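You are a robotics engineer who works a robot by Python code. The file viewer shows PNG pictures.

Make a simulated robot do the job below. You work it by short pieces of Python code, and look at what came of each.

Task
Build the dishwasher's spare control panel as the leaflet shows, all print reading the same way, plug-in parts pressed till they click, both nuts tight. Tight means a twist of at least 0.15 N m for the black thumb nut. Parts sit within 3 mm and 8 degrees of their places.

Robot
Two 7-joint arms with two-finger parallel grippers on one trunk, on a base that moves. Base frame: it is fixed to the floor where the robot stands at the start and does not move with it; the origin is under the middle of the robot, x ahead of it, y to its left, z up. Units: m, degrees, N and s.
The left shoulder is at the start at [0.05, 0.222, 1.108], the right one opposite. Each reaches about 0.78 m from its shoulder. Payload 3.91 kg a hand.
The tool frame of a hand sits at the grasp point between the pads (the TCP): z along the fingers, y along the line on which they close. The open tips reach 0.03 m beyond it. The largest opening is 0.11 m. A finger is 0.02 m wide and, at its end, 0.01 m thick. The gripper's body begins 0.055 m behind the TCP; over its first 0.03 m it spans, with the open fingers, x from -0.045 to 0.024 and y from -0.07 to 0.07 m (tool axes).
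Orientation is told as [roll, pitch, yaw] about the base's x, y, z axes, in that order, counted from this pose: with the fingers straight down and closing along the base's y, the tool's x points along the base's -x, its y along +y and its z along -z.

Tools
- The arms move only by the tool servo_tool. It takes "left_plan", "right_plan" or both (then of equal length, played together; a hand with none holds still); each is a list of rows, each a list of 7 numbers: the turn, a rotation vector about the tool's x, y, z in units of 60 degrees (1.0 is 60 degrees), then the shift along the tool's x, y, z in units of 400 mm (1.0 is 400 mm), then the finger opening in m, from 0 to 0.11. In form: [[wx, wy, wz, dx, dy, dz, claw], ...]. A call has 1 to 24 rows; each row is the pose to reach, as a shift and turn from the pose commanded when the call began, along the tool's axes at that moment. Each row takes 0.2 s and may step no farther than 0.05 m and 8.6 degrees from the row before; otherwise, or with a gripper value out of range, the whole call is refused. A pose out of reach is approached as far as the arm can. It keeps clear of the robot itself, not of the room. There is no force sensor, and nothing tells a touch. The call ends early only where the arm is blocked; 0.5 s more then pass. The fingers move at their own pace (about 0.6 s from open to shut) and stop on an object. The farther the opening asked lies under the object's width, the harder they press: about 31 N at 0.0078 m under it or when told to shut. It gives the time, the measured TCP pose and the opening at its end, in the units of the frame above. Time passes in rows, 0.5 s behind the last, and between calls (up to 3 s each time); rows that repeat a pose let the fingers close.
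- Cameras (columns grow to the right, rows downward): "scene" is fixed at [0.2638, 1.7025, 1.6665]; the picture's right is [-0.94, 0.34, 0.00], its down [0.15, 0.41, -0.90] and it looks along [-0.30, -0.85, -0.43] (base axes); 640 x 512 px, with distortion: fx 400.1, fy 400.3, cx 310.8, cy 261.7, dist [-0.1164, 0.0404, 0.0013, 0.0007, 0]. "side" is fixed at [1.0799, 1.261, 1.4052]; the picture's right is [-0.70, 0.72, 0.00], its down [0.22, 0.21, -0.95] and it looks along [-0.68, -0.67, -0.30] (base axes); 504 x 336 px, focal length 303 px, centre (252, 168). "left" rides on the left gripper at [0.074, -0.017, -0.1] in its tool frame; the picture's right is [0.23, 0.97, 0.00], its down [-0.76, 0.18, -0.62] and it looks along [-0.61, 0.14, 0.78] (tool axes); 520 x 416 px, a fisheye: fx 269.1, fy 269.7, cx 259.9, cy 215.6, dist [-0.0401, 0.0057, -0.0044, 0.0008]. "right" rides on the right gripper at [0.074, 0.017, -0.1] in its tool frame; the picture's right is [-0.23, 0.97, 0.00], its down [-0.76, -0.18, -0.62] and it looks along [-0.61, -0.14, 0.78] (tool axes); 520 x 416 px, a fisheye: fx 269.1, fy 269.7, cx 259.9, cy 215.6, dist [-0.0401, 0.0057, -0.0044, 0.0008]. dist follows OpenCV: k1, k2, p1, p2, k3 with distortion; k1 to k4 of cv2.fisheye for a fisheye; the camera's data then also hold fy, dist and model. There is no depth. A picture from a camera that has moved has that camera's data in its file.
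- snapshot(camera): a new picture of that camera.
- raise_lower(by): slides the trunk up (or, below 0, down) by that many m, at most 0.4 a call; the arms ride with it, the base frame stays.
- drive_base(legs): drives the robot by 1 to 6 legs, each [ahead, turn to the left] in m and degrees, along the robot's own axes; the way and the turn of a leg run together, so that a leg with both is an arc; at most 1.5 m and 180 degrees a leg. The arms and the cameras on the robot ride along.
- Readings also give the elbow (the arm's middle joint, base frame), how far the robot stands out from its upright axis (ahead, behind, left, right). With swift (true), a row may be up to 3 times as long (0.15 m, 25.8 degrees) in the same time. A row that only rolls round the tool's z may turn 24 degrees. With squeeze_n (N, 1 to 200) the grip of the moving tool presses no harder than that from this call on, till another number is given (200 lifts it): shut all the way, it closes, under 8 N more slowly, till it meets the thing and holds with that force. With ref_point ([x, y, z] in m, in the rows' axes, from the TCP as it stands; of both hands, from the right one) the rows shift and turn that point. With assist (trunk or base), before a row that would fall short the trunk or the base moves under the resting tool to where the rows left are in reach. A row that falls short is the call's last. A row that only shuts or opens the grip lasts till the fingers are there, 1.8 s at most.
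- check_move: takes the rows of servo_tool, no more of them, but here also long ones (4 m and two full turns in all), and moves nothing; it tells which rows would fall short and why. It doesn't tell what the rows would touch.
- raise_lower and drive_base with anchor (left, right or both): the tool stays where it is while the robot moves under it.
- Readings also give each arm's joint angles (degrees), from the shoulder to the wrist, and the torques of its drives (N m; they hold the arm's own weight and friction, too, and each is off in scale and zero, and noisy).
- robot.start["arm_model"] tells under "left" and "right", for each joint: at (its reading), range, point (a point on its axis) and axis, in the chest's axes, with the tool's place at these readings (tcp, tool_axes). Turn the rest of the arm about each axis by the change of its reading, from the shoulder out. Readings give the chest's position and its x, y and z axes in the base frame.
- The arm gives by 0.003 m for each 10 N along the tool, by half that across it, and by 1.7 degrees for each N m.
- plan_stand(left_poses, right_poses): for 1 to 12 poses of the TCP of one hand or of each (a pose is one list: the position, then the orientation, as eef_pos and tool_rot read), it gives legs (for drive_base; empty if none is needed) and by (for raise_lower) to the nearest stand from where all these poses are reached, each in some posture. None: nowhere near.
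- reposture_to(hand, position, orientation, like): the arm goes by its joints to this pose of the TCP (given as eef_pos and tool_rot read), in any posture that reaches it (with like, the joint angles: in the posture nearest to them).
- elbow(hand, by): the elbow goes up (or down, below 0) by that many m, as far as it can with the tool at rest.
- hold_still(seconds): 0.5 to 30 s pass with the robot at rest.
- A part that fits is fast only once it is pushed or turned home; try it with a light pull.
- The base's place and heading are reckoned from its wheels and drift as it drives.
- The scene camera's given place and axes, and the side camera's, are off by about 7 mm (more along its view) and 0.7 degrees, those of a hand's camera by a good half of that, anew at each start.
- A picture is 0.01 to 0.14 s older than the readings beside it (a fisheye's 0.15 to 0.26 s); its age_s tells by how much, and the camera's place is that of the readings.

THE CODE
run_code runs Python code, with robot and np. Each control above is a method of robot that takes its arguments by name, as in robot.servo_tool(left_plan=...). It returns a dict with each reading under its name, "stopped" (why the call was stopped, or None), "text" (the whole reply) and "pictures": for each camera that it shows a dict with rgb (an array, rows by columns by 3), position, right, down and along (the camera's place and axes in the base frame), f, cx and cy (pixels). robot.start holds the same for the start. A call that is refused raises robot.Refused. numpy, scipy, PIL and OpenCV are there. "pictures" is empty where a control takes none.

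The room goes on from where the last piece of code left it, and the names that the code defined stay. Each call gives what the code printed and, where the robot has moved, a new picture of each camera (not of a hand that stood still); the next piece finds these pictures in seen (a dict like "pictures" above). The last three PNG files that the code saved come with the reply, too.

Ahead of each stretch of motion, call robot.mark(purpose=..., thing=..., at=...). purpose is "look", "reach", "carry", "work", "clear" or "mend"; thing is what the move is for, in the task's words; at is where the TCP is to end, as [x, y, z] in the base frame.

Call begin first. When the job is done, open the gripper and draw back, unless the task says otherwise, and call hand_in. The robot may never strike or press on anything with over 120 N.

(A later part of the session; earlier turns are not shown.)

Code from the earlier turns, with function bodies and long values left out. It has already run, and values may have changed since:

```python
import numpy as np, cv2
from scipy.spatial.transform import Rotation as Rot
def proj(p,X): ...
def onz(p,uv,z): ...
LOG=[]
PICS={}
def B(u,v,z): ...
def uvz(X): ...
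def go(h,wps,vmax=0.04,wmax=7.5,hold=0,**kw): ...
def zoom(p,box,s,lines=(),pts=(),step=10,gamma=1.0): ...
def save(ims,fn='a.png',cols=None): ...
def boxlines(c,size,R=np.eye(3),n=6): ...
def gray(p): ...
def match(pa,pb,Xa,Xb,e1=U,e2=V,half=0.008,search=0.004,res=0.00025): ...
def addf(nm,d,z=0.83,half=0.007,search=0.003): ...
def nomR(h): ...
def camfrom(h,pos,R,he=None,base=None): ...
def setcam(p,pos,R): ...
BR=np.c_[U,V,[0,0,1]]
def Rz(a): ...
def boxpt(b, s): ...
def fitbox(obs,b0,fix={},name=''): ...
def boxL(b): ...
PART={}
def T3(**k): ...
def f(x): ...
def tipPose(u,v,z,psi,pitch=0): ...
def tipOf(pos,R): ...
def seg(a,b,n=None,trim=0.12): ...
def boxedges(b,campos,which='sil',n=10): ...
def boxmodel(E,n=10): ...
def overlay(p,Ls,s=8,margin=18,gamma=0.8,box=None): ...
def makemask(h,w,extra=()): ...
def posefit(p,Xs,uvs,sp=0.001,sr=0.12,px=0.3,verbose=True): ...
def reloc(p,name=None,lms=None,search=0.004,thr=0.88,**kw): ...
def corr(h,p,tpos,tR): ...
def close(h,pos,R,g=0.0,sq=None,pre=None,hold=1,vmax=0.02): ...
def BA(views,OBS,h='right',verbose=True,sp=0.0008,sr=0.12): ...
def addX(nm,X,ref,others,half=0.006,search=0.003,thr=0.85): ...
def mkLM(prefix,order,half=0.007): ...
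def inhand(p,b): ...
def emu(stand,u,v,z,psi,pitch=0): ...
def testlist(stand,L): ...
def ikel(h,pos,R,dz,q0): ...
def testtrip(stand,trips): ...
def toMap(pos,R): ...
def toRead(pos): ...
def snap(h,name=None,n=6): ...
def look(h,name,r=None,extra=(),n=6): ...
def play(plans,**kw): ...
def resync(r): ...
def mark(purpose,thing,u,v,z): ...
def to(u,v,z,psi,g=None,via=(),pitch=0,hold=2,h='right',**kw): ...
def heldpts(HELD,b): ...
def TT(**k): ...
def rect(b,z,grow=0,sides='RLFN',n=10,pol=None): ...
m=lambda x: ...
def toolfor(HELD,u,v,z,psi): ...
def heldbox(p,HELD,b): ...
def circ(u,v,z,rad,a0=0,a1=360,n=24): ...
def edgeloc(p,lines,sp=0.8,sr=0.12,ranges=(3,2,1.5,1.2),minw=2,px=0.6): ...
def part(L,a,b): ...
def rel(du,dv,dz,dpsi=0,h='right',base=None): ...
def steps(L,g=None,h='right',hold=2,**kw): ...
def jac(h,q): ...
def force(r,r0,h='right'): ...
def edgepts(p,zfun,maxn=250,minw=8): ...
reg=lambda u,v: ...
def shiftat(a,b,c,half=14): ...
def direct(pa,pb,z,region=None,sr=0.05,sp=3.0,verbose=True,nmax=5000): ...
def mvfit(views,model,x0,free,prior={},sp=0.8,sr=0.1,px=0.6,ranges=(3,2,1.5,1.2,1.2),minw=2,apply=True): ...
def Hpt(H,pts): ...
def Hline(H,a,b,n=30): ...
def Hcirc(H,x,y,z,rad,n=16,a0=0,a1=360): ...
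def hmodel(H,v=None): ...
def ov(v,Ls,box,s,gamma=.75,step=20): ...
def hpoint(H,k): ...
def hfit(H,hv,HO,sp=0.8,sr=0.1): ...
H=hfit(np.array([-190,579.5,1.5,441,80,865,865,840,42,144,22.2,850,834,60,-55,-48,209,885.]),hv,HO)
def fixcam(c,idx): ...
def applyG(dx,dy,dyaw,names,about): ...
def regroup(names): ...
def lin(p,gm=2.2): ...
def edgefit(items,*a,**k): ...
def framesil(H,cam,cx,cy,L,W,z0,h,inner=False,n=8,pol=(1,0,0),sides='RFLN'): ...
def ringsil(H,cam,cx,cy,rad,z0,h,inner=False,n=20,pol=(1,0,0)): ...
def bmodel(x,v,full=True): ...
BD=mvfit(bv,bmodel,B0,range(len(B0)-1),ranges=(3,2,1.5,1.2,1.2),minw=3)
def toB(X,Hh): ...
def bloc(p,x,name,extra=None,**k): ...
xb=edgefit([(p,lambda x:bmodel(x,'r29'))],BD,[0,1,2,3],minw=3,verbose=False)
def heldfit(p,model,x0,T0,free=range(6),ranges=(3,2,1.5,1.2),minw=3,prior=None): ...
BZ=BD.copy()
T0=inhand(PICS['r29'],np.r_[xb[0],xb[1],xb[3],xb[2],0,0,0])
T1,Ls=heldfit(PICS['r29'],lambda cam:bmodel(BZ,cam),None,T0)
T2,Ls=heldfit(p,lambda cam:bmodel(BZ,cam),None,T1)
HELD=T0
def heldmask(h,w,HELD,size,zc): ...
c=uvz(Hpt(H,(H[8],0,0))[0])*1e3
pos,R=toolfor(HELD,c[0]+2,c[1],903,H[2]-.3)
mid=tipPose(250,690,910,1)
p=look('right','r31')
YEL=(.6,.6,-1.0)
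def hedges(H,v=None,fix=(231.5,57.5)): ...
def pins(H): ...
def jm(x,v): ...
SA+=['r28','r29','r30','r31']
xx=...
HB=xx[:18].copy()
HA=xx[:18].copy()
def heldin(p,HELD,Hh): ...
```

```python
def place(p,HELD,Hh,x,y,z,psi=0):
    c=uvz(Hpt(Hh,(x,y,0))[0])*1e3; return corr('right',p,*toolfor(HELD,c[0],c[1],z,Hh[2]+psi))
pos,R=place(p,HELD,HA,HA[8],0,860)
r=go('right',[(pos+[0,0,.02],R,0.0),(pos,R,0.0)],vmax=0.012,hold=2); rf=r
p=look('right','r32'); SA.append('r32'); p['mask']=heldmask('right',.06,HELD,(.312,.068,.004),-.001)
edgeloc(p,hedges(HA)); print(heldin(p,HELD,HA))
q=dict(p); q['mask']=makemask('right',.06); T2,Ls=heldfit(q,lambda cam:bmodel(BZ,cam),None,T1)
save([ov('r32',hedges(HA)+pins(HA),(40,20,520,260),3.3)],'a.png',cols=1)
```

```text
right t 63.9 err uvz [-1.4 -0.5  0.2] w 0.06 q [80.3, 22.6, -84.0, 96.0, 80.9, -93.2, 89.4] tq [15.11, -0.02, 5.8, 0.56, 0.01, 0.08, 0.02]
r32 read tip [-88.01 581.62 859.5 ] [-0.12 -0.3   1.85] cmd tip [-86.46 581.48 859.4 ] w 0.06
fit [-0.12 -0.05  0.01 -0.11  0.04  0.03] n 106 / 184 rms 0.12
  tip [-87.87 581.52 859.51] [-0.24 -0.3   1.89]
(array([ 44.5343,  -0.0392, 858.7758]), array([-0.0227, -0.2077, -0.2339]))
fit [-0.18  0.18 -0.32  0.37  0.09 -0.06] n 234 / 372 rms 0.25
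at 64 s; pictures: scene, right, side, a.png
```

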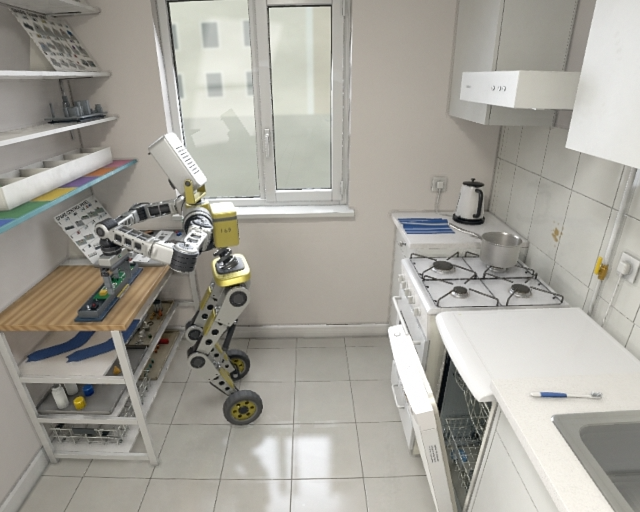

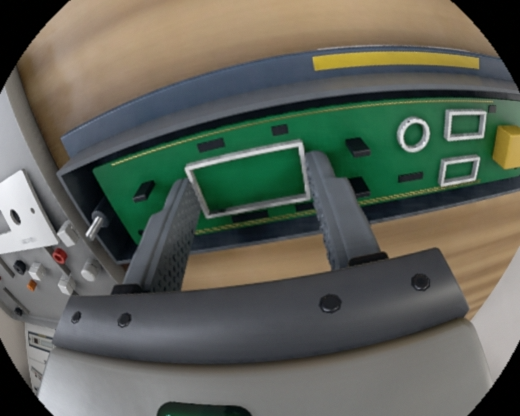

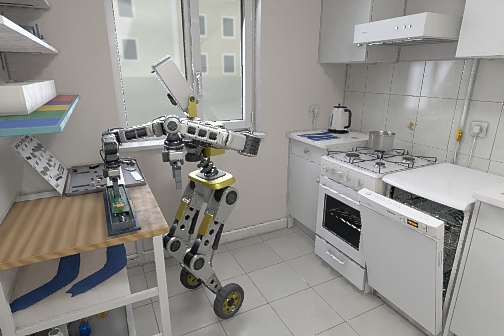

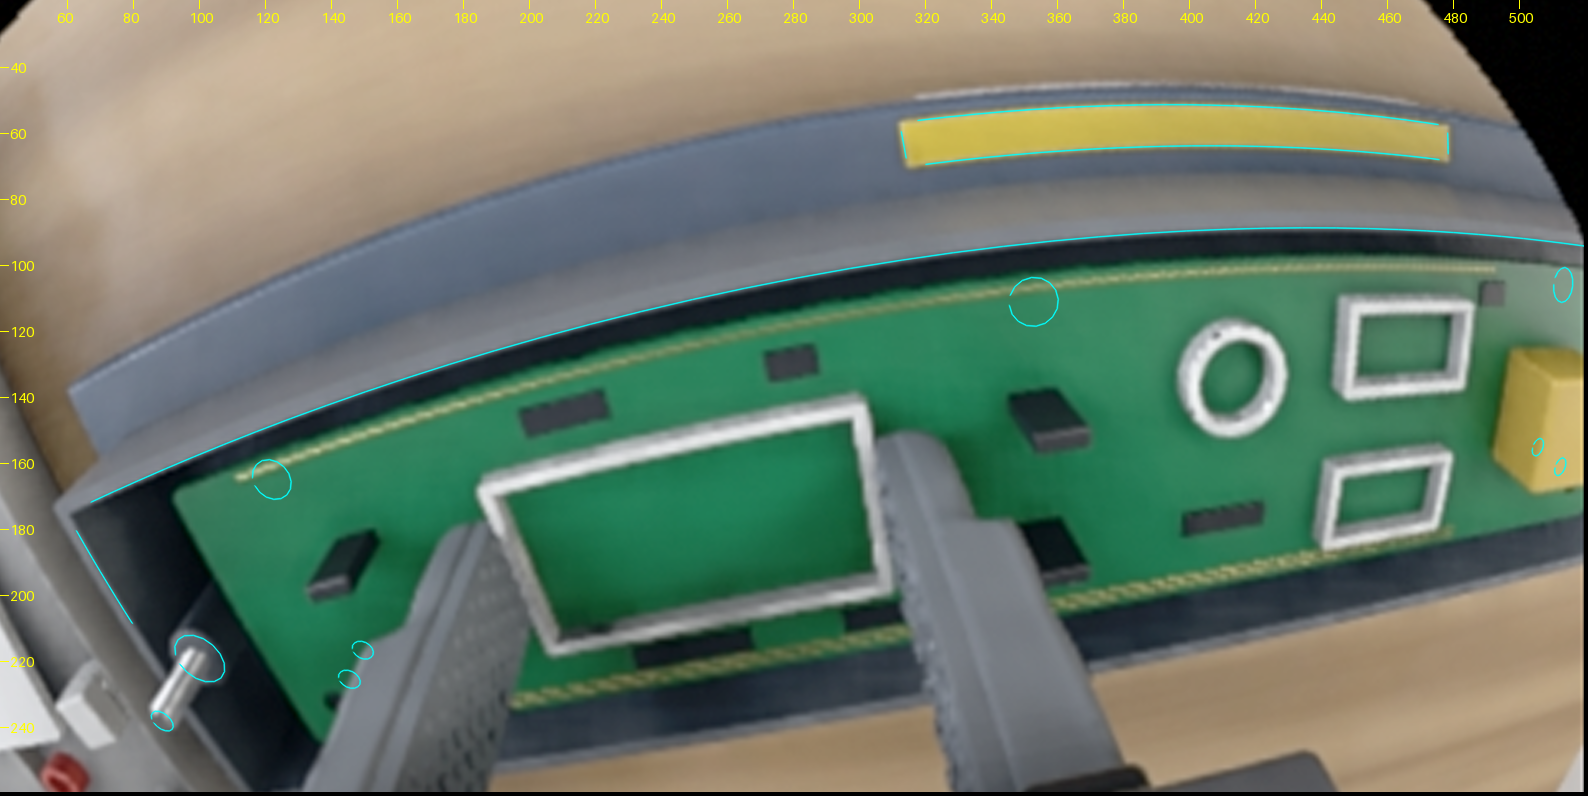

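```python
far=lambda H:[Hline(H,(-200,H[4]/2,H[6]),(215,H[4]/2,H[6]),60),Hline(H,(-200,H[4]/2+2.5,H[6]),(215,H[4]/2+2.5,H[6]),60)]
save([ov('r32',pins(HA)+hedges(HA),(55,165,155,260),7,gamma=.6,step=10),ov('r32',far(HA),(370,170,470,240),7,gamma=.6,step=10)],'a.png')
save([ov('r25',pins(HA)+far(HA),(325,10,405,95),8,gamma=.6,step=10),ov('r24',pins(HB)+far(HB),(60,140,140,220),8,gamma=.6,step=10)],'b.png')
r=LOG[-1][1]; pl=look('left','l2',r); save([ov('l2',pins(HA)+far(HA),(0,170,240,290),6,gamma=.7)],'c.png')
```

```text
l2 read tip [-472.03  371.03 1008.86] [-0.09  0.13 -6.43] cmd tip [-471.5   371.4  1008.58] w 0.1101
at 64 s; pictures: a.png, b.png, c.png
```

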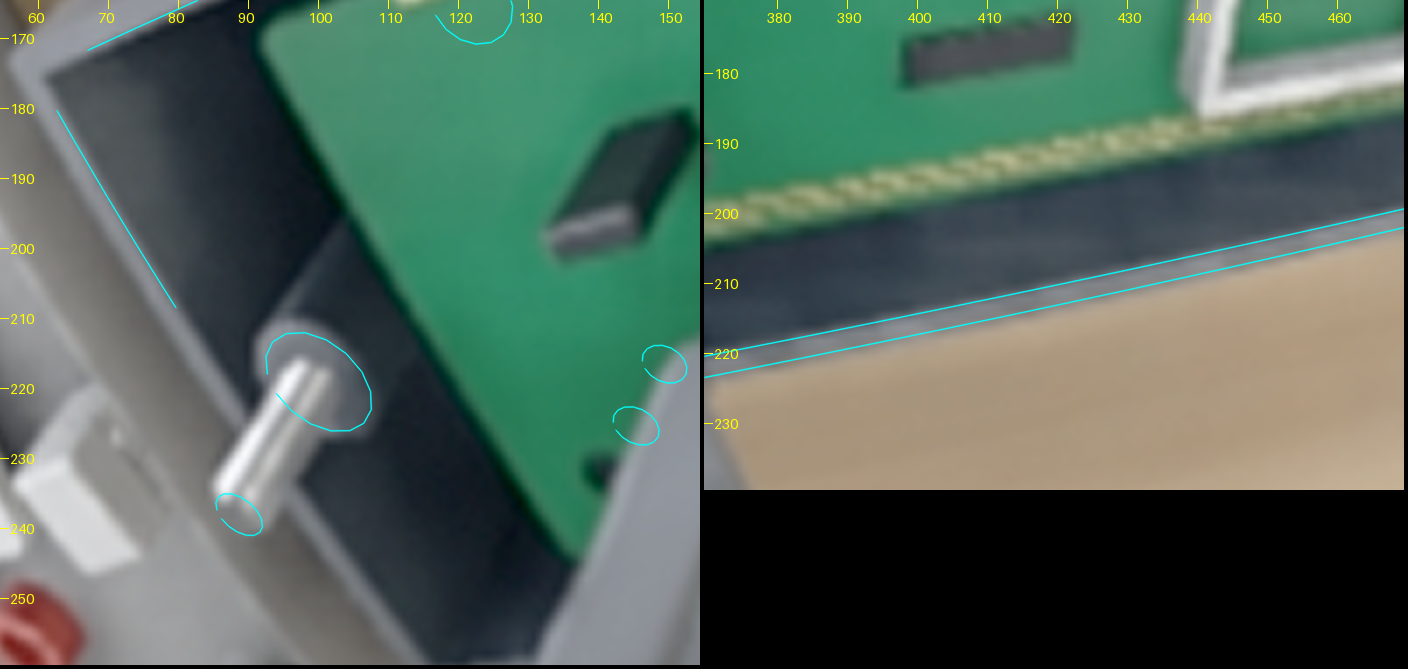

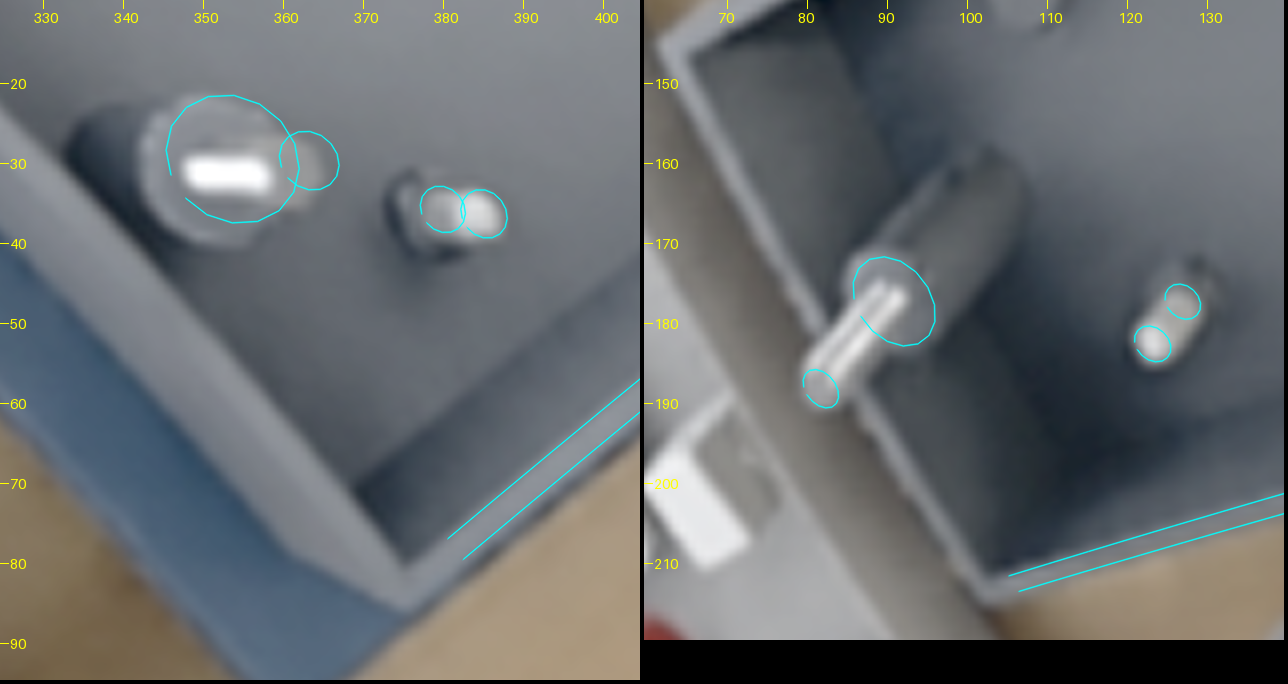

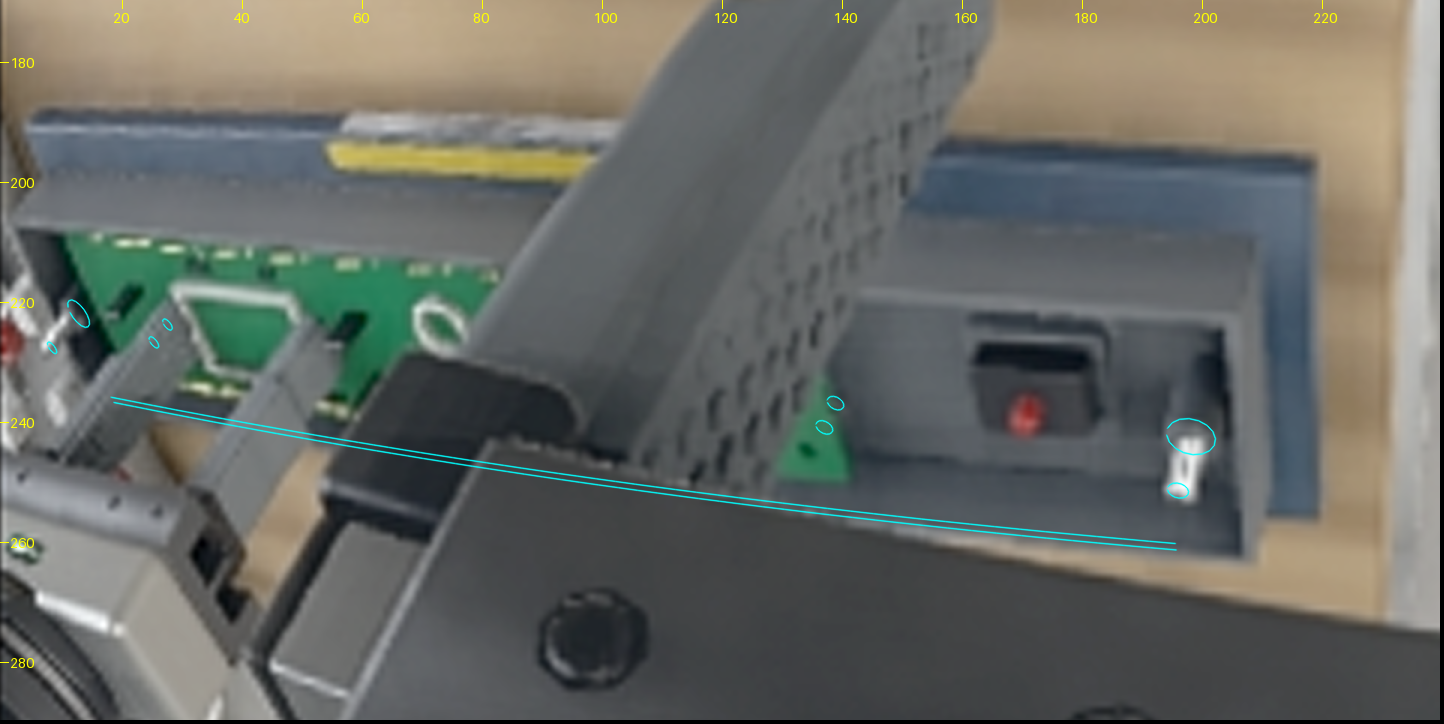

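```python
def boardlook(name):
    p=look('right',name); SA.append(name); p['mask']=heldmask('right',.06,HELD,(.312,.068,.004),-.001)
    edgeloc(p,hedges(HA)); print('held',heldin(p,HELD,HA)); return p
pos,R=place(p,HELD,HA,HA[8],0,856.5)
r=play({'right':[(pos+[0,0,.0015],R,0.0),(pos,R,0.0),(pos,R,0.0),(pos,R,0.0)]}); print('F',force(r,rf))
p=boardlook('r33')
save([zoom(p,(115,205,165,255),10,gamma=.6)],'a.png')
```

```text
right t 64.8 err uvz [-0.3  0.6  0.7] w 0.06 q [80.0, 22.8, -84.0, 96.0, 80.6, -92.7, 88.8] tq [14.04, -0.57, 5.63, 0.25, -0.07, 0.17, 0.0]
F [-1.   0.2 -2.3]
r33 read tip [-88.35 582.37 857.05] [ 0.17 -0.39  2.34] cmd tip [-87.89 581.72 856.9 ] w 0.06
fit [-0.27  0.43  0.72 -0.02  0.03  0.05] n 106 / 184 rms 0.1
  tip [-88.65 581.96 857.77] [ 0.14 -0.37  2.39]
held (array([ 43.7686,  -0.1175, 857.4486]), array([0.0449, 0.1739, 0.2714]))
at 65 s; pictures: scene, side, a.png
```

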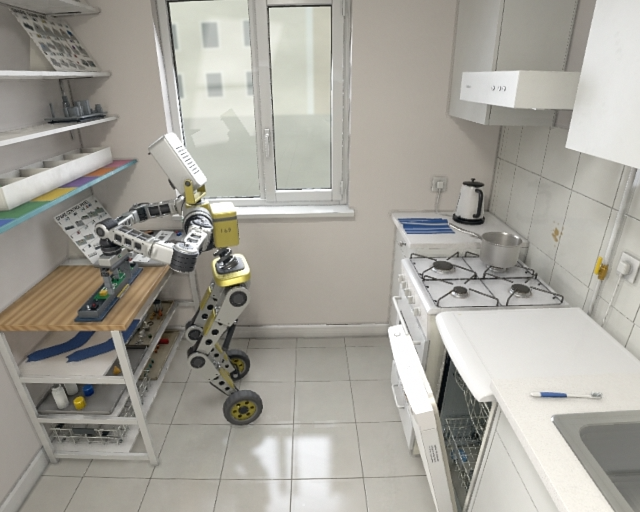

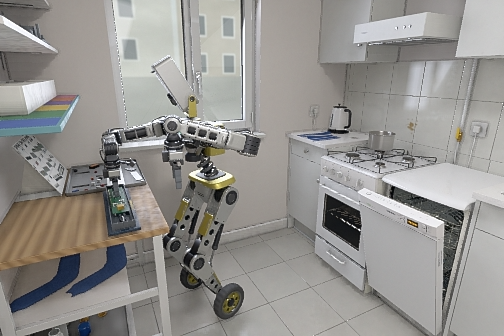

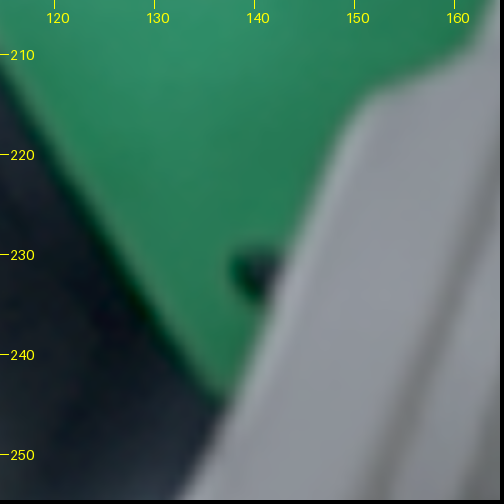

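```python
r=steps([(-.3,0,-1.5,-.1),(-.4,0,-3.5,-.15),(-.4,0,-6,-.15)]); print('F',force(r,rf))
p=boardlook('r34'); pl=look('left','l3')
q=dict(p); q['mask']=makemask('right',.06); T2,Ls=heldfit(q,lambda cam:bmodel(BZ,cam),None,T1)
save([zoom(p,(115,205,165,255),10,gamma=.6),zoom(pl,(110,220,160,270),10,gamma=.6)],'a.png')
```

```text
right t 65.9 err uvz [-0.2 -0.2  0.6] w 0.06 q [79.3, 22.8, -84.4, 95.9, 79.9, -92.1, 89.0] tq [13.86, 0.02, 5.37, 0.34, -0.02, -0.11, -0.18]
F [ 0.6 -0.1 -2.3]
r34 read tip [-88.72 581.92 852.13] [ 0.27 -0.34  2.1 ] cmd tip [-88.29 581.72 850.9 ] w 0.06
fit [-0.09  0.04 -0.71 -0.06  0.01 -0.01] n 72 / 184 rms 0.13
  tip [-88.7  581.83 851.41] [ 0.21 -0.35  2.09]
held (array([ 43.7114,   0.0728, 851.1664]), array([ 0.0281,  0.2455, -0.0278]))
l3 read tip [-472.11  370.99 1008.76] [-0.09  0.13 -6.43] cmd tip [-471.5   371.4  1008.58] w 0.1101
fit [-0.16  0.2  -0.32  0.28  0.12 -0.02] n 232 / 372 rms 0.25
at 66 s; pictures: scene, right, side, a.png
```

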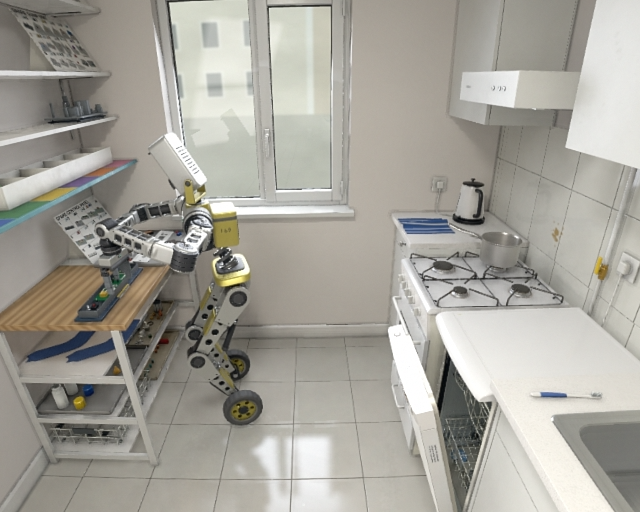

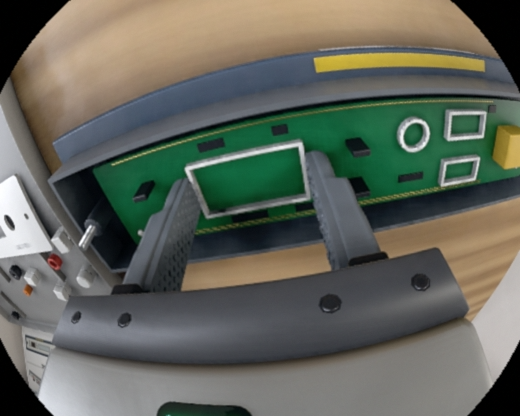

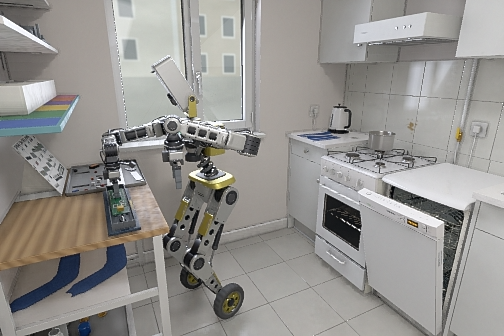

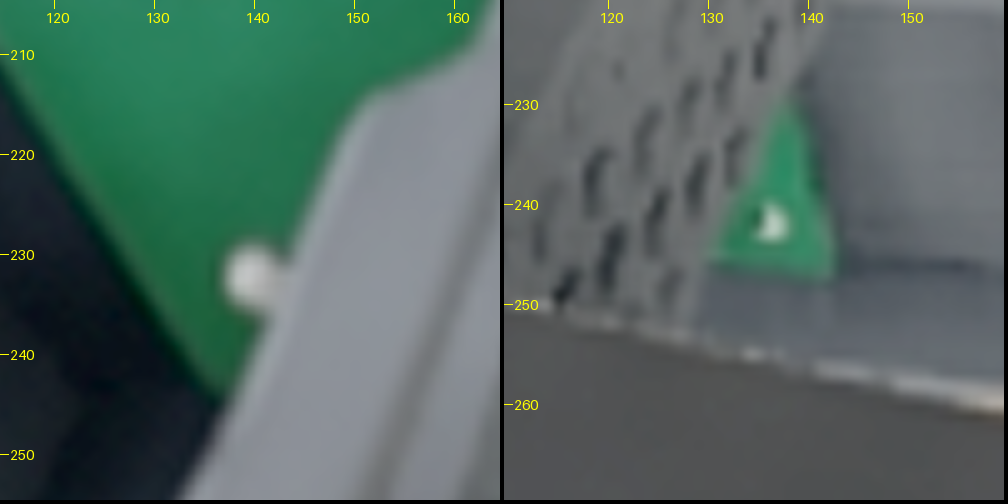

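```python
r=steps([(0,0,-2.5),(0,0,-5),(0,0,-7.5)]); print('F',force(r,rf)); p=boardlook('r35')
mark('work','board',-88,582,845)
r=steps([(0,0,-3),(0,0,-6),(0,0,-8)]); print('F',force(r,rf)); p=boardlook('r36'); pl=look('left','l4')
q=dict(p); q['mask']=makemask('right',.06); T2,Ls=heldfit(q,lambda cam:bmodel(BZ,cam),None,T1)
save([zoom(p,(115,205,165,255),10,gamma=.6),zoom(pl,(110,220,160,270),10,gamma=.6)],'a.png')
```

```text
right t 67.0 err uvz [-1.3 -0.6  3.2] w 0.06 q [78.9, 22.5, -84.6, 95.3, 79.5, -91.9, 88.7] tq [11.76, -0.31, 3.55, 0.53, -0.17, 0.31, -0.11]
F [-1.5  0.4 -8.7]
r35 read tip [-89.17 581.27 847.47] [-0.01 -0.35  2.  ] cmd tip [-88.29 581.72 843.4 ] w 0.06
fit [ 0.37 -0.43 -0.57 -0.06  0.01  0.09] n 68 / 184 rms 0.13
  tip [-88.87 581.78 846.9 ] [-0.07 -0.36  2.09]
held (array([ 43.545 ,   0.0323, 846.3557]), array([ 0.0324, -0.0353, -0.0317]))
right t 68.1 err uvz [-1.4 -0.6 11.1] w 0.0601 q [78.8, 22.4, -84.6, 95.2, 79.3, -91.9, 88.7] tq [6.53, -0.27, 0.12, -0.51, -0.35, 0.92, -0.14]
F [ -4.6   1.7 -23.1]
r36 read tip [-89.05 581.39 846.5 ] [-0.02 -0.5   2.06] cmd tip [-88.29 581.72 835.4 ] w 0.0601
fit [ 0.35 -0.26  0.21 -0.06  0.01  0.03] n 68 / 184 rms 0.13
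  tip [-88.9  581.81 846.71] [-0.08 -0.51  2.1 ]
held (array([ 43.5114,   0.0588, 846.1535]), array([ 0.1854, -0.0423, -0.0212]))
l4 read tip [-471.44  370.23 1009.36] [-0.05  0.06 -6.45] cmd tip [-471.5   371.4  1008.58] w 0.1101
fit [ 0.03 -0.08  0.04 -0.04 -0.1  -0.14] n 264 / 372 rms 0.25
at 68 s; pictures: scene, right, side, a.png
```

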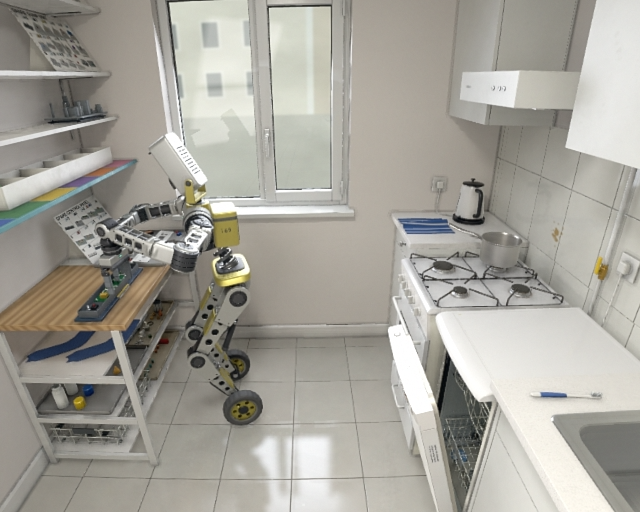

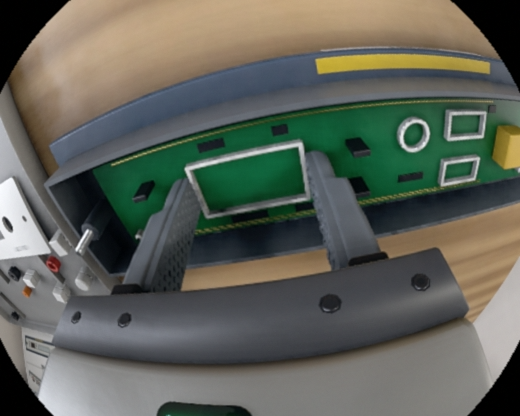

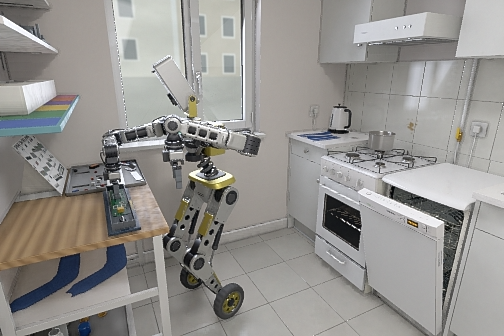

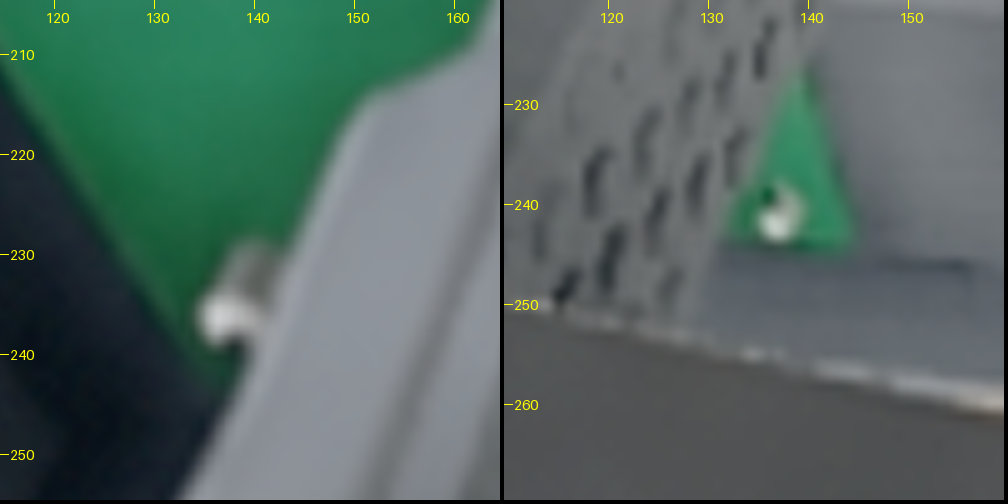

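```python
r=steps([(0,0,5),(0,0,10.5)],hold=0)
r=steps([(0,0,0),(0,0,2),(0,0,4)],squeeze_n=2.5); print('F',force(r,rf)); p=boardlook('r37')
q=dict(p); q['mask']=makemask('right',.06); T2,Ls=heldfit(q,lambda cam:bmodel(BZ,cam),None,T1); print(heldin(p,T2,HA))
save([zoom(p,(115,205,165,255),10,gamma=.6),zoom('r25',(300,195,360,245),10,gamma=.7),zoom('r8',(75,215,115,255),12,gamma=.7)],'a.png')
```

```text
right t 68.8 err uvz [-1.2 -0.6  0.8] w 0.06 q [78.8, 22.7, -84.5, 95.7, 79.4, -92.0, 88.9] tq [13.95, 0.97, 5.94, 0.44, 0.13, -0.37, -0.22]
right t 69.9 err uvz [-0.5  1.4  1.3] w 0.0608 q [79.2, 22.7, -84.1, 95.8, 79.8, -92.4, 88.6] tq [14.04, 0.82, 5.17, 0.51, 0.03, -0.46, -0.03]
F [ 2.7 -0.3 -1.5]
r37 read tip [-89.11 582.8  851.49] [ 0.12 -0.33  2.39] cmd tip [-88.29 581.72 849.9 ] w 0.0608
fit [-1.08  0.06 -0.12 -0.05  0.02  0.05] n 72 / 184 rms 0.14
  tip [-88.78 581.76 851.36] [ 0.06 -0.32  2.43]
held (array([ 43.6368,  -0.3663, 850.9572]), array([-0.0067,  0.0944,  0.3165]))
fit [-0.03  0.57 -1.41 -0.39 -0.69 -0.39] n 236 / 372 rms 0.26
(array([ 43.9384,   0.0932, 849.6829]), array([-0.7978, -0.3192,  0.0728]))
at 70 s; pictures: scene, right, side, a.png
```

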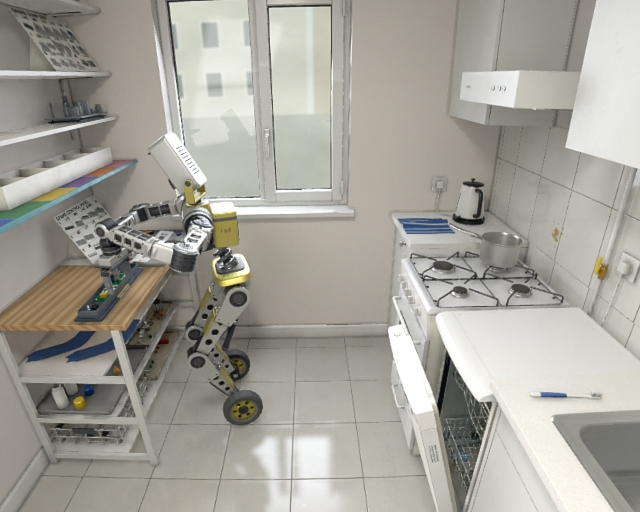

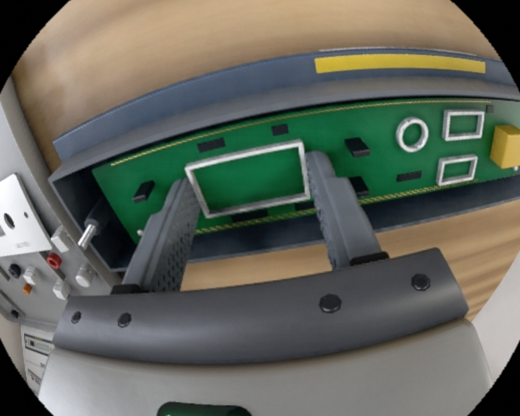

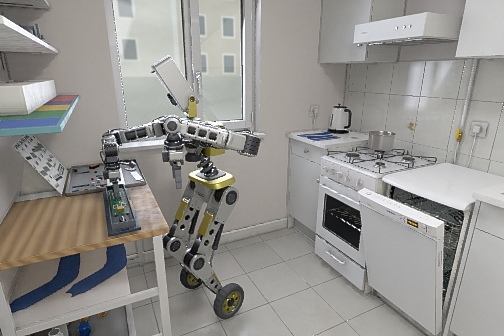

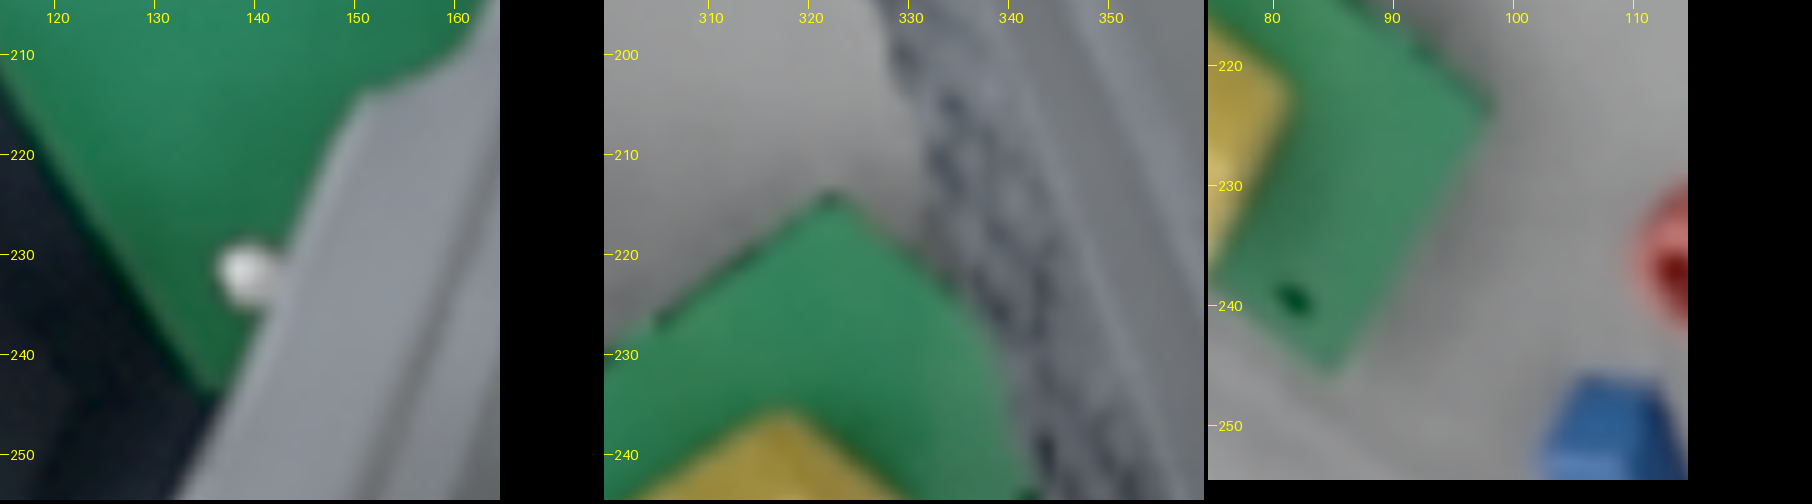

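```python
save([zoom('r26',(362,110,392,140),14,step=5),zoom('r27',(130,115,160,145),14,step=5),zoom('r28',(86,142,116,172),14,step=5),zoom('r30',(130,128,160,158),14,step=5),
 zoom('r26',(296,54,326,84),14,step=5),zoom('r27',(446,66,476,96),14,step=5),zoom('r28',(476,78,506,108),14,step=5),zoom('r3',(103,160,133,190),14,step=5)],'a.png',cols=4)
save([zoom('r3',(100,35,140,75),14,step=5),zoom('r3',(72,0,112,35),14,step=5),zoom('r1',(70,20,115,60),14,step=5)],'b.png')
```

```text
at 70 s; pictures: a.png, b.png
```

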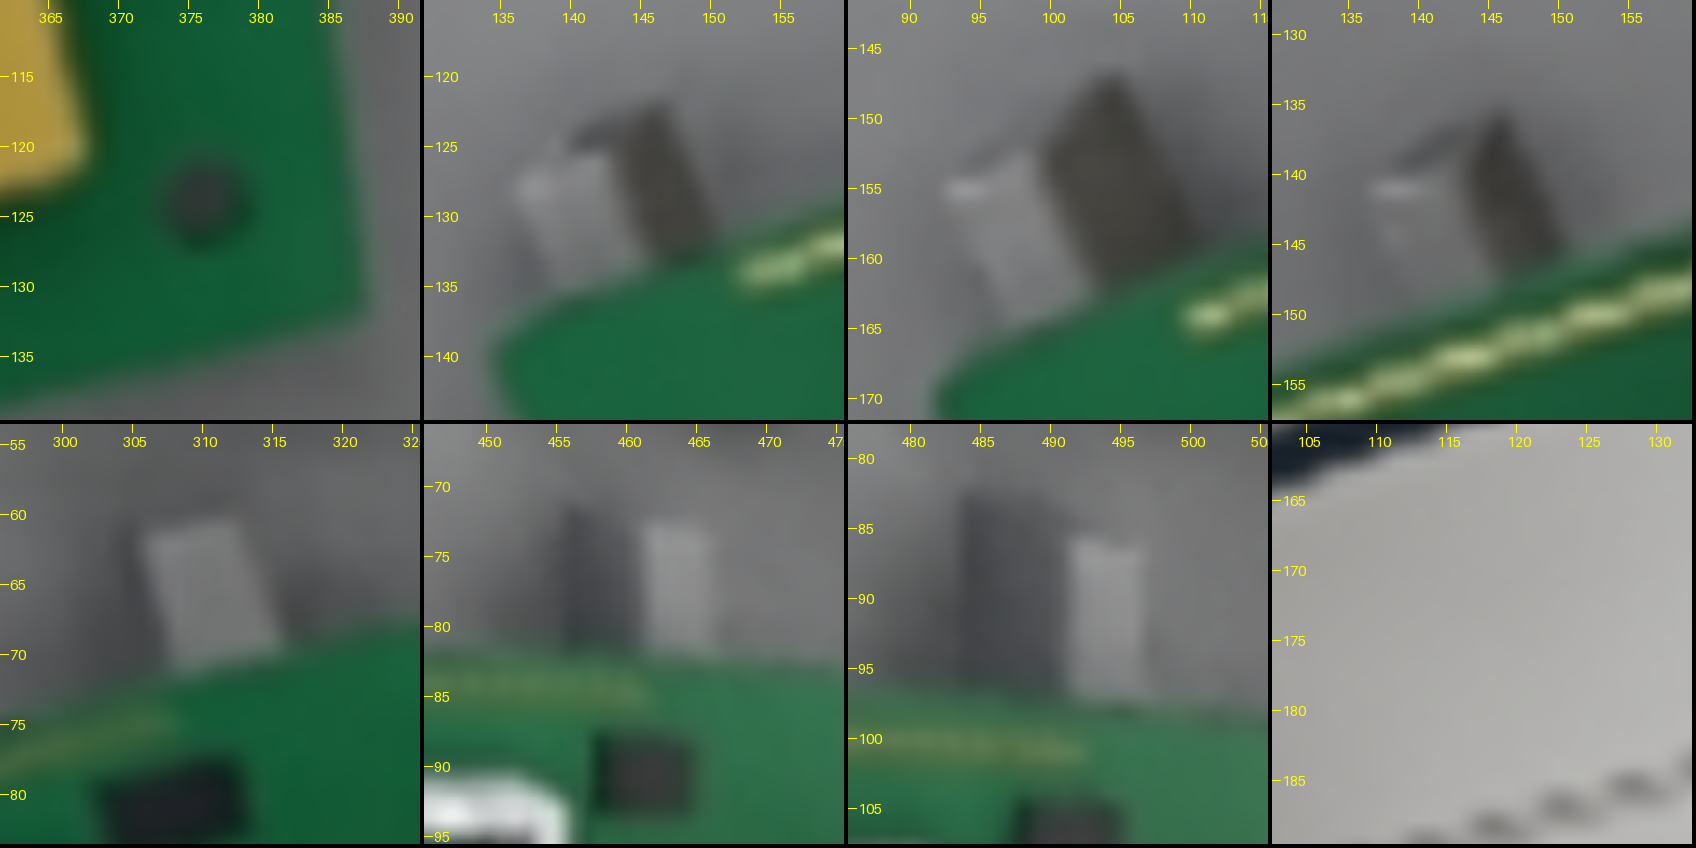

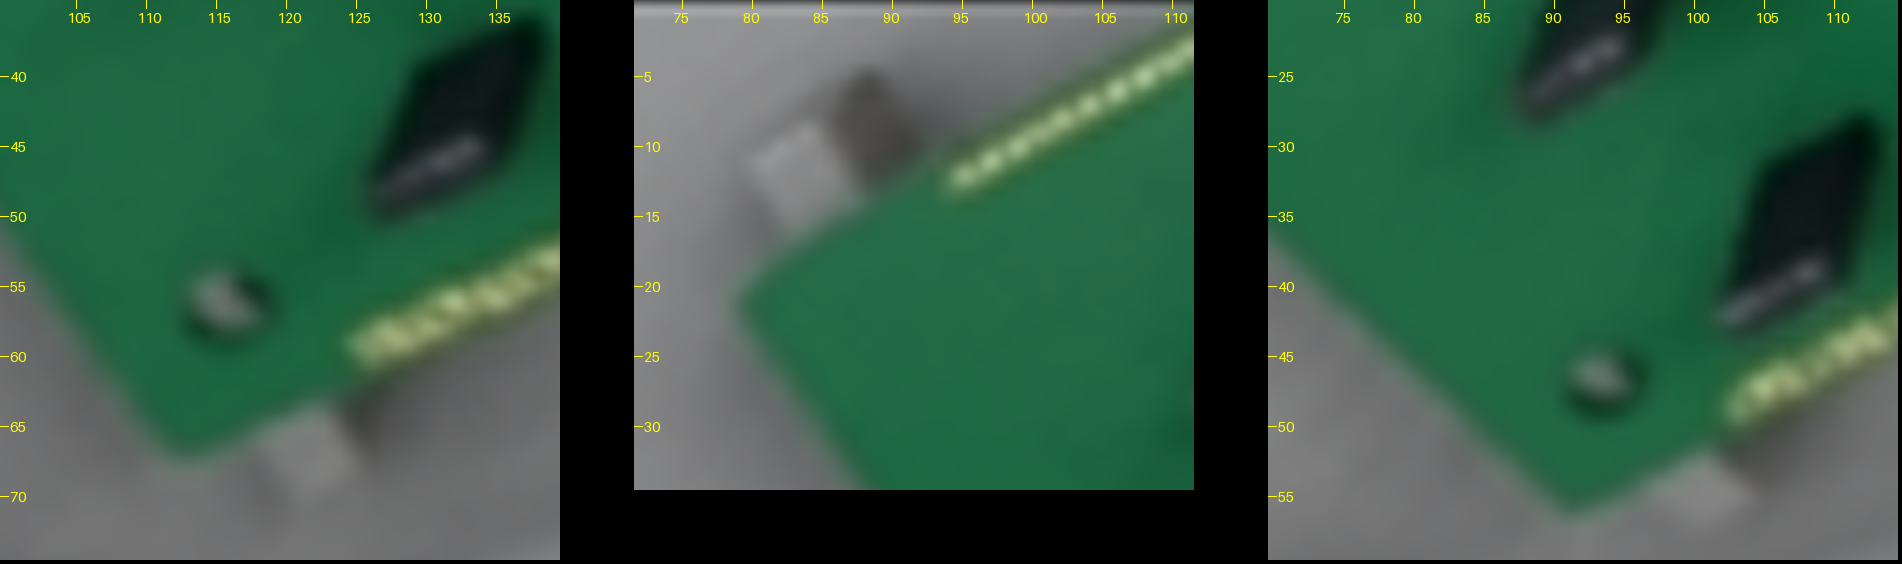

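```python
print('left rail top');TT(r26=(305.6,61.4),r27=(461,72.5),r28=(491.2,85.6))
print('left rail foot');TT(r27=(455.7,71.5),r28=(483.5,82.3))
print('right rail top');TT(r27=(142.5,125.3),r28=(99,152),r3=(85,8))
print('right rail foot');TT(r27=(146.6,121.5),r28=(104.8,146.3),r3=(88.8,4))
for v,a,b_ in(('r28',(491.2,85.6),(483.5,82.3)),('r28',(99,152),(104.8,146.3)),('r27',(461,72.5),(455.7,71.5))):
    X=onz(PICS[v],a,.835)[0]; zz=np.linspace(.82,.835,151); e=[np.linalg.norm(proj(PICS[v],[X[0],X[1],z_])[0]-b_) for z_ in zz]; print('rail height',835-zz[np.argmin(e)]*1e3)
```

```text
left rail top
[191.3 706.5 833.2] [array([0. , 0.2]), array([ 0., -0.]), array([-0. , -0.2])]
left rail foot
[187.9 707.8 822. ] [array([ 0. , -0.3]), array([-0.1,  0.4])]
right rail top
[433.8 711.9 833.8] [array([0.4, 0.2]), array([0.5, 0.8]), array([-0.8, -0.5])]
right rail foot
[432.6 711.5 827.7] [array([0.6, 0.2]), array([0.5, 0.9]), array([-1. , -0.5])]
rail height 7.800000000000068
rail height 7.600000000000136
rail height 6.7000000000000455
at 70 s; pictures: none, as the robot has not moved
```

```python
mark('carry','board',-88,582,846)
r=steps([(0,0,-2),(0,0,-4.5),(0,0,-6.5)],hold=1); print('F',force(r,rf))
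mark('clear','board',-60,590,905)
rows=[(*rel(0,0,2),0.071),(*rel(0,0,4),0.071)]+[(*rel(0,0,z_),g_) for z_,g_ in((15,.071),(35,.071),(52,.06),(60,.05),(60,.05),(60,.05))]
r=play({'right':rows},squeeze_n=200)
p=look('right','r38'); SA.append('r38')
edgeloc(p,[L for k,L in enumerate(hedges(HA)) if k not in(3,4,5)])
BH=BD.copy(); c=uvz(Hpt(HA,(43.4,0,0))[0])*1e3; BH[:4]=[c[0],c[1],HA[2],846.1]
def bmodelH(x,v): return bmodel(x,v)[1:]
BH=edgefit([(p,lambda x:bmodelH(x,'r38'))],BH,[0,1,2,3],minw=3,verbose=False); print(BH[:4],toB(B(BH[0]/1e3,BH[1]/1e3,0),HA))
save([ov('r38',bmodelH(BH,'r38'),(80,40,520,220),3.6)],'a.png')
save([zoom('r5',(0,0,210,170),3.6),zoom('r0',(0,100,110,220),5),zoom('r6b',(0,0,160,140),4)],'b.png')
```

```text
right t 70.8 err uvz [-0.1 -0.6  2.9] w 0.0611 q [79.2, 22.8, -85.4, 95.6, 79.7, -91.1, 88.7] tq [12.26, -0.11, 3.74, -0.15, -0.02, -0.25, -0.09]
F [ 1.  -0.1 -6.7]
right t 72.5 err uvz [-0.4 -1.8  1.4] w 0.0499 q [84.2, 22.4, -80.8, 96.5, 84.9, -97.2, 89.7] tq [14.23, -0.69, 5.24, -0.49, -0.05, 0.04, -0.02]
r38 read tip [-89.3  580.   904.99] [ 0.22 -0.43  2.26] cmd tip [-88.29 581.72 903.4 ] w 0.0499
fit [ 0.28 -0.26 -0.35 -0.05  0.01  0.1 ] n 112 / 136 rms 0.11
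  tip [-89.12 580.35 904.64] [ 0.17 -0.43  2.36]
[-151.1149  579.2202    1.9808  846.7572] [43.0597  0.2573  0.    ]
at 73 s; pictures: scene, right, side, a.png
```

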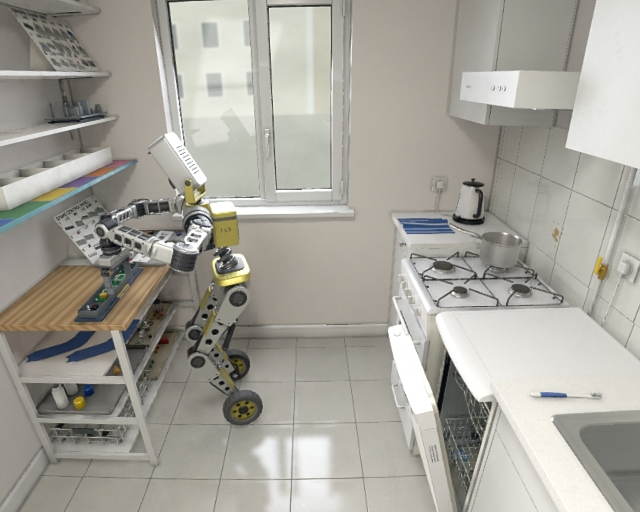

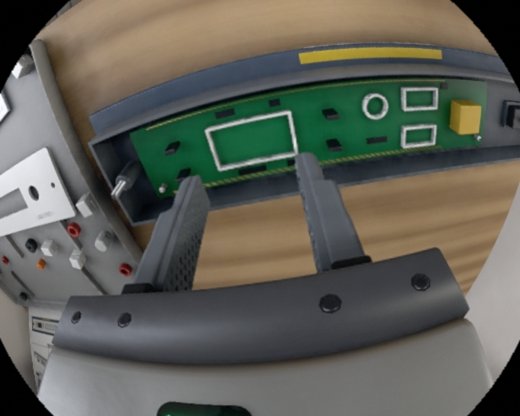

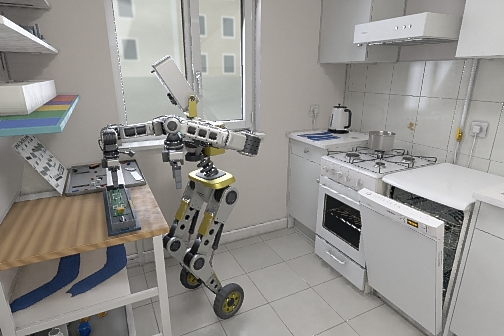

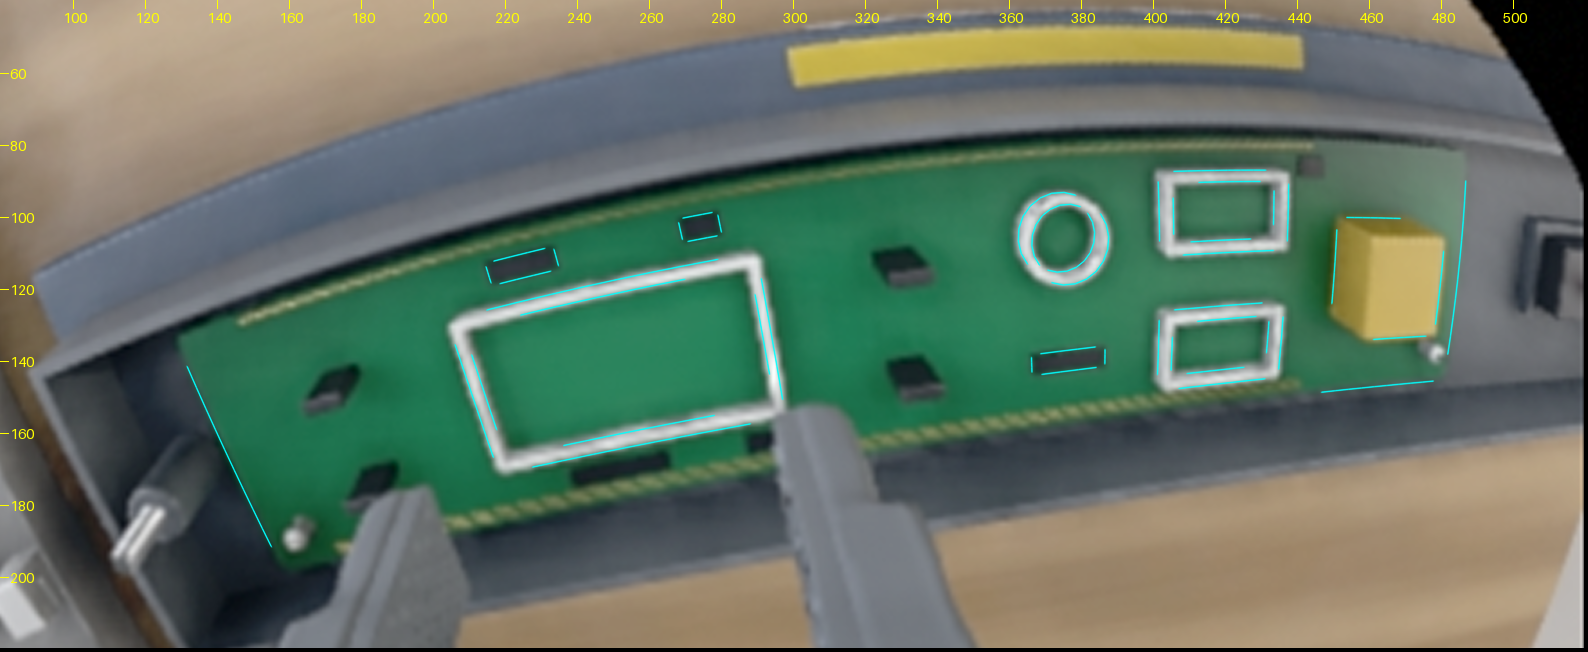

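```python
def cylsil(c,cam,pol=None,n=12,top=False,inner=None):
    """c: u,v,z0,rad,h"""
    u,v,z0,rad,h=c[:5]; cc=uvz(cam)*1e3; a0=np.degrees(np.arctan2(cc[1]-v,cc[0]-u)); P_=lambda L,s=-1:L if pol is None else (L,np.array(pol)*s)
    out=[P_(circ(u,v,z0+h,rad,a0+95,a0+265,n)),P_(circ(u,v,z0,rad,a0-80,a0+80,n))]
    if np.hypot(cc[0]-u,cc[1]-v)/(cc[2]-z0)*h>3:
        for s,(za,zb) in((90,(z0+.15*h,z0+.85*h)),(-90,(z0+.85*h,z0+.15*h))):
            t=np.radians(a0+s); out.append(P_(np.array([B((u+rad*np.cos(t))/1e3,(v+rad*np.sin(t))/1e3,z/1e3) for z in np.linspace(za,zb,5)])))
    return out
def boxsil(b,cam,pol=None,n=8):
    """silhouette of a box, CCW, as seen from cam"""
    E=boxedges(b,cam,'sil'); out=[]; ctr=boxpt(b,(0,0,.5))[0]
    for a,c in E:
        A,C_=boxpt(b,a)[0],boxpt(b,c)[0]
        if np.dot(np.cross(C_-A,ctr-A),cam-A)<0: A,C_=C_,A
        L=seg(A,C_,n,0.15); out.append(L if pol is None else (L,-np.array(pol)))
    return out
def fixE(b0,cam,pol,n=8):
    E=boxedges(b0,cam,'sil'); ctr=boxpt(b0,(0,0,.5))[0]; EE=[]
    for a,c in E:
        A,C_=boxpt(b0,a)[0],boxpt(b0,c)[0]
        EE.append((a,c) if np.dot(np.cross(C_-A,ctr-A),cam-A)>0 else (c,a))
    return lambda b:[(seg(boxpt(b,a)[0],boxpt(b,c)[0],n,.15),-np.array(pol)) for a,c in EE]
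ORANGE=(1,.2,-1.2);BLUE=(-1,-.2,1.2);RED=(1,-.6,-.6);WHITE=(.33,.33,.33);BLACK=(-.33,-.33,-.33)
def fitcyl(vs,c0,pol,free=range(5),**k): return edgefit([(PICS[v],lambda c,v=v:cylsil(c,PICS[v]['position'],pol)) for v in vs],c0,free,minw=2,**k)
def fitbx(vs,b0,pol,free=range(7),**k): return edgefit([(PICS[v],fixE(np.array(b0,float),PICS[v]['position'],pol)) for v in vs],b0,free,minw=2,**k)
bloc(PICS['r28'],BD,'r28')
PART['buzzer']=fitcyl(['r26','r27','r28','r4','r25'],[281.4,695.3,826.5,6.5,11],ORANGE)
PART['relayA']=fitbx(['r5','r0','r6b','r7'],[502.2,489,826,-29.5,27.8,12.5,14],BLUE)
for v in('r26','r8','r4'): print(v,uvz(onz(PICS[v],{'r26':(425,112),'r8':(110,256),'r4':(467,164)}[v],.84))*1e3)
save([zoom('r26',(395,80,455,140),7),zoom('r8',(85,230,135,280),8),zoom('r4',(445,140,495,190),8),zoom('r27',(15,100,95,180),5.3),zoom('r30',(20,110,100,190),5.3),zoom('r4',(70,140,140,210),6)],'a.png',cols=3)
save([zoom('r5',(0,0,210,170),3.6),zoom('r0',(0,100,110,220),5),zoom('r6b',(0,0,160,140),4)],'c.png')
```

```text
fit [-0.51  0.37  0.16 -0.1  -0.02 -0.01] n 320 / 372 rms 0.26
  tip [351.55 749.46 837.81] [-0.14 -0.24  0.97]
fit [281.21 694.62 823.55   6.55  14.54] n 155 / 170 rms 0.27
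fit [502.57 488.64 838.3  -29.25  26.56  11.9    3.12] n 187 / 192 rms 0.22
r26 [101.1167 763.2424 840.    ]
r8 [ 99.1493 753.7312 840.    ]
r4 [102.3525 761.9299 840.    ]
at 73 s; pictures: a.png
```

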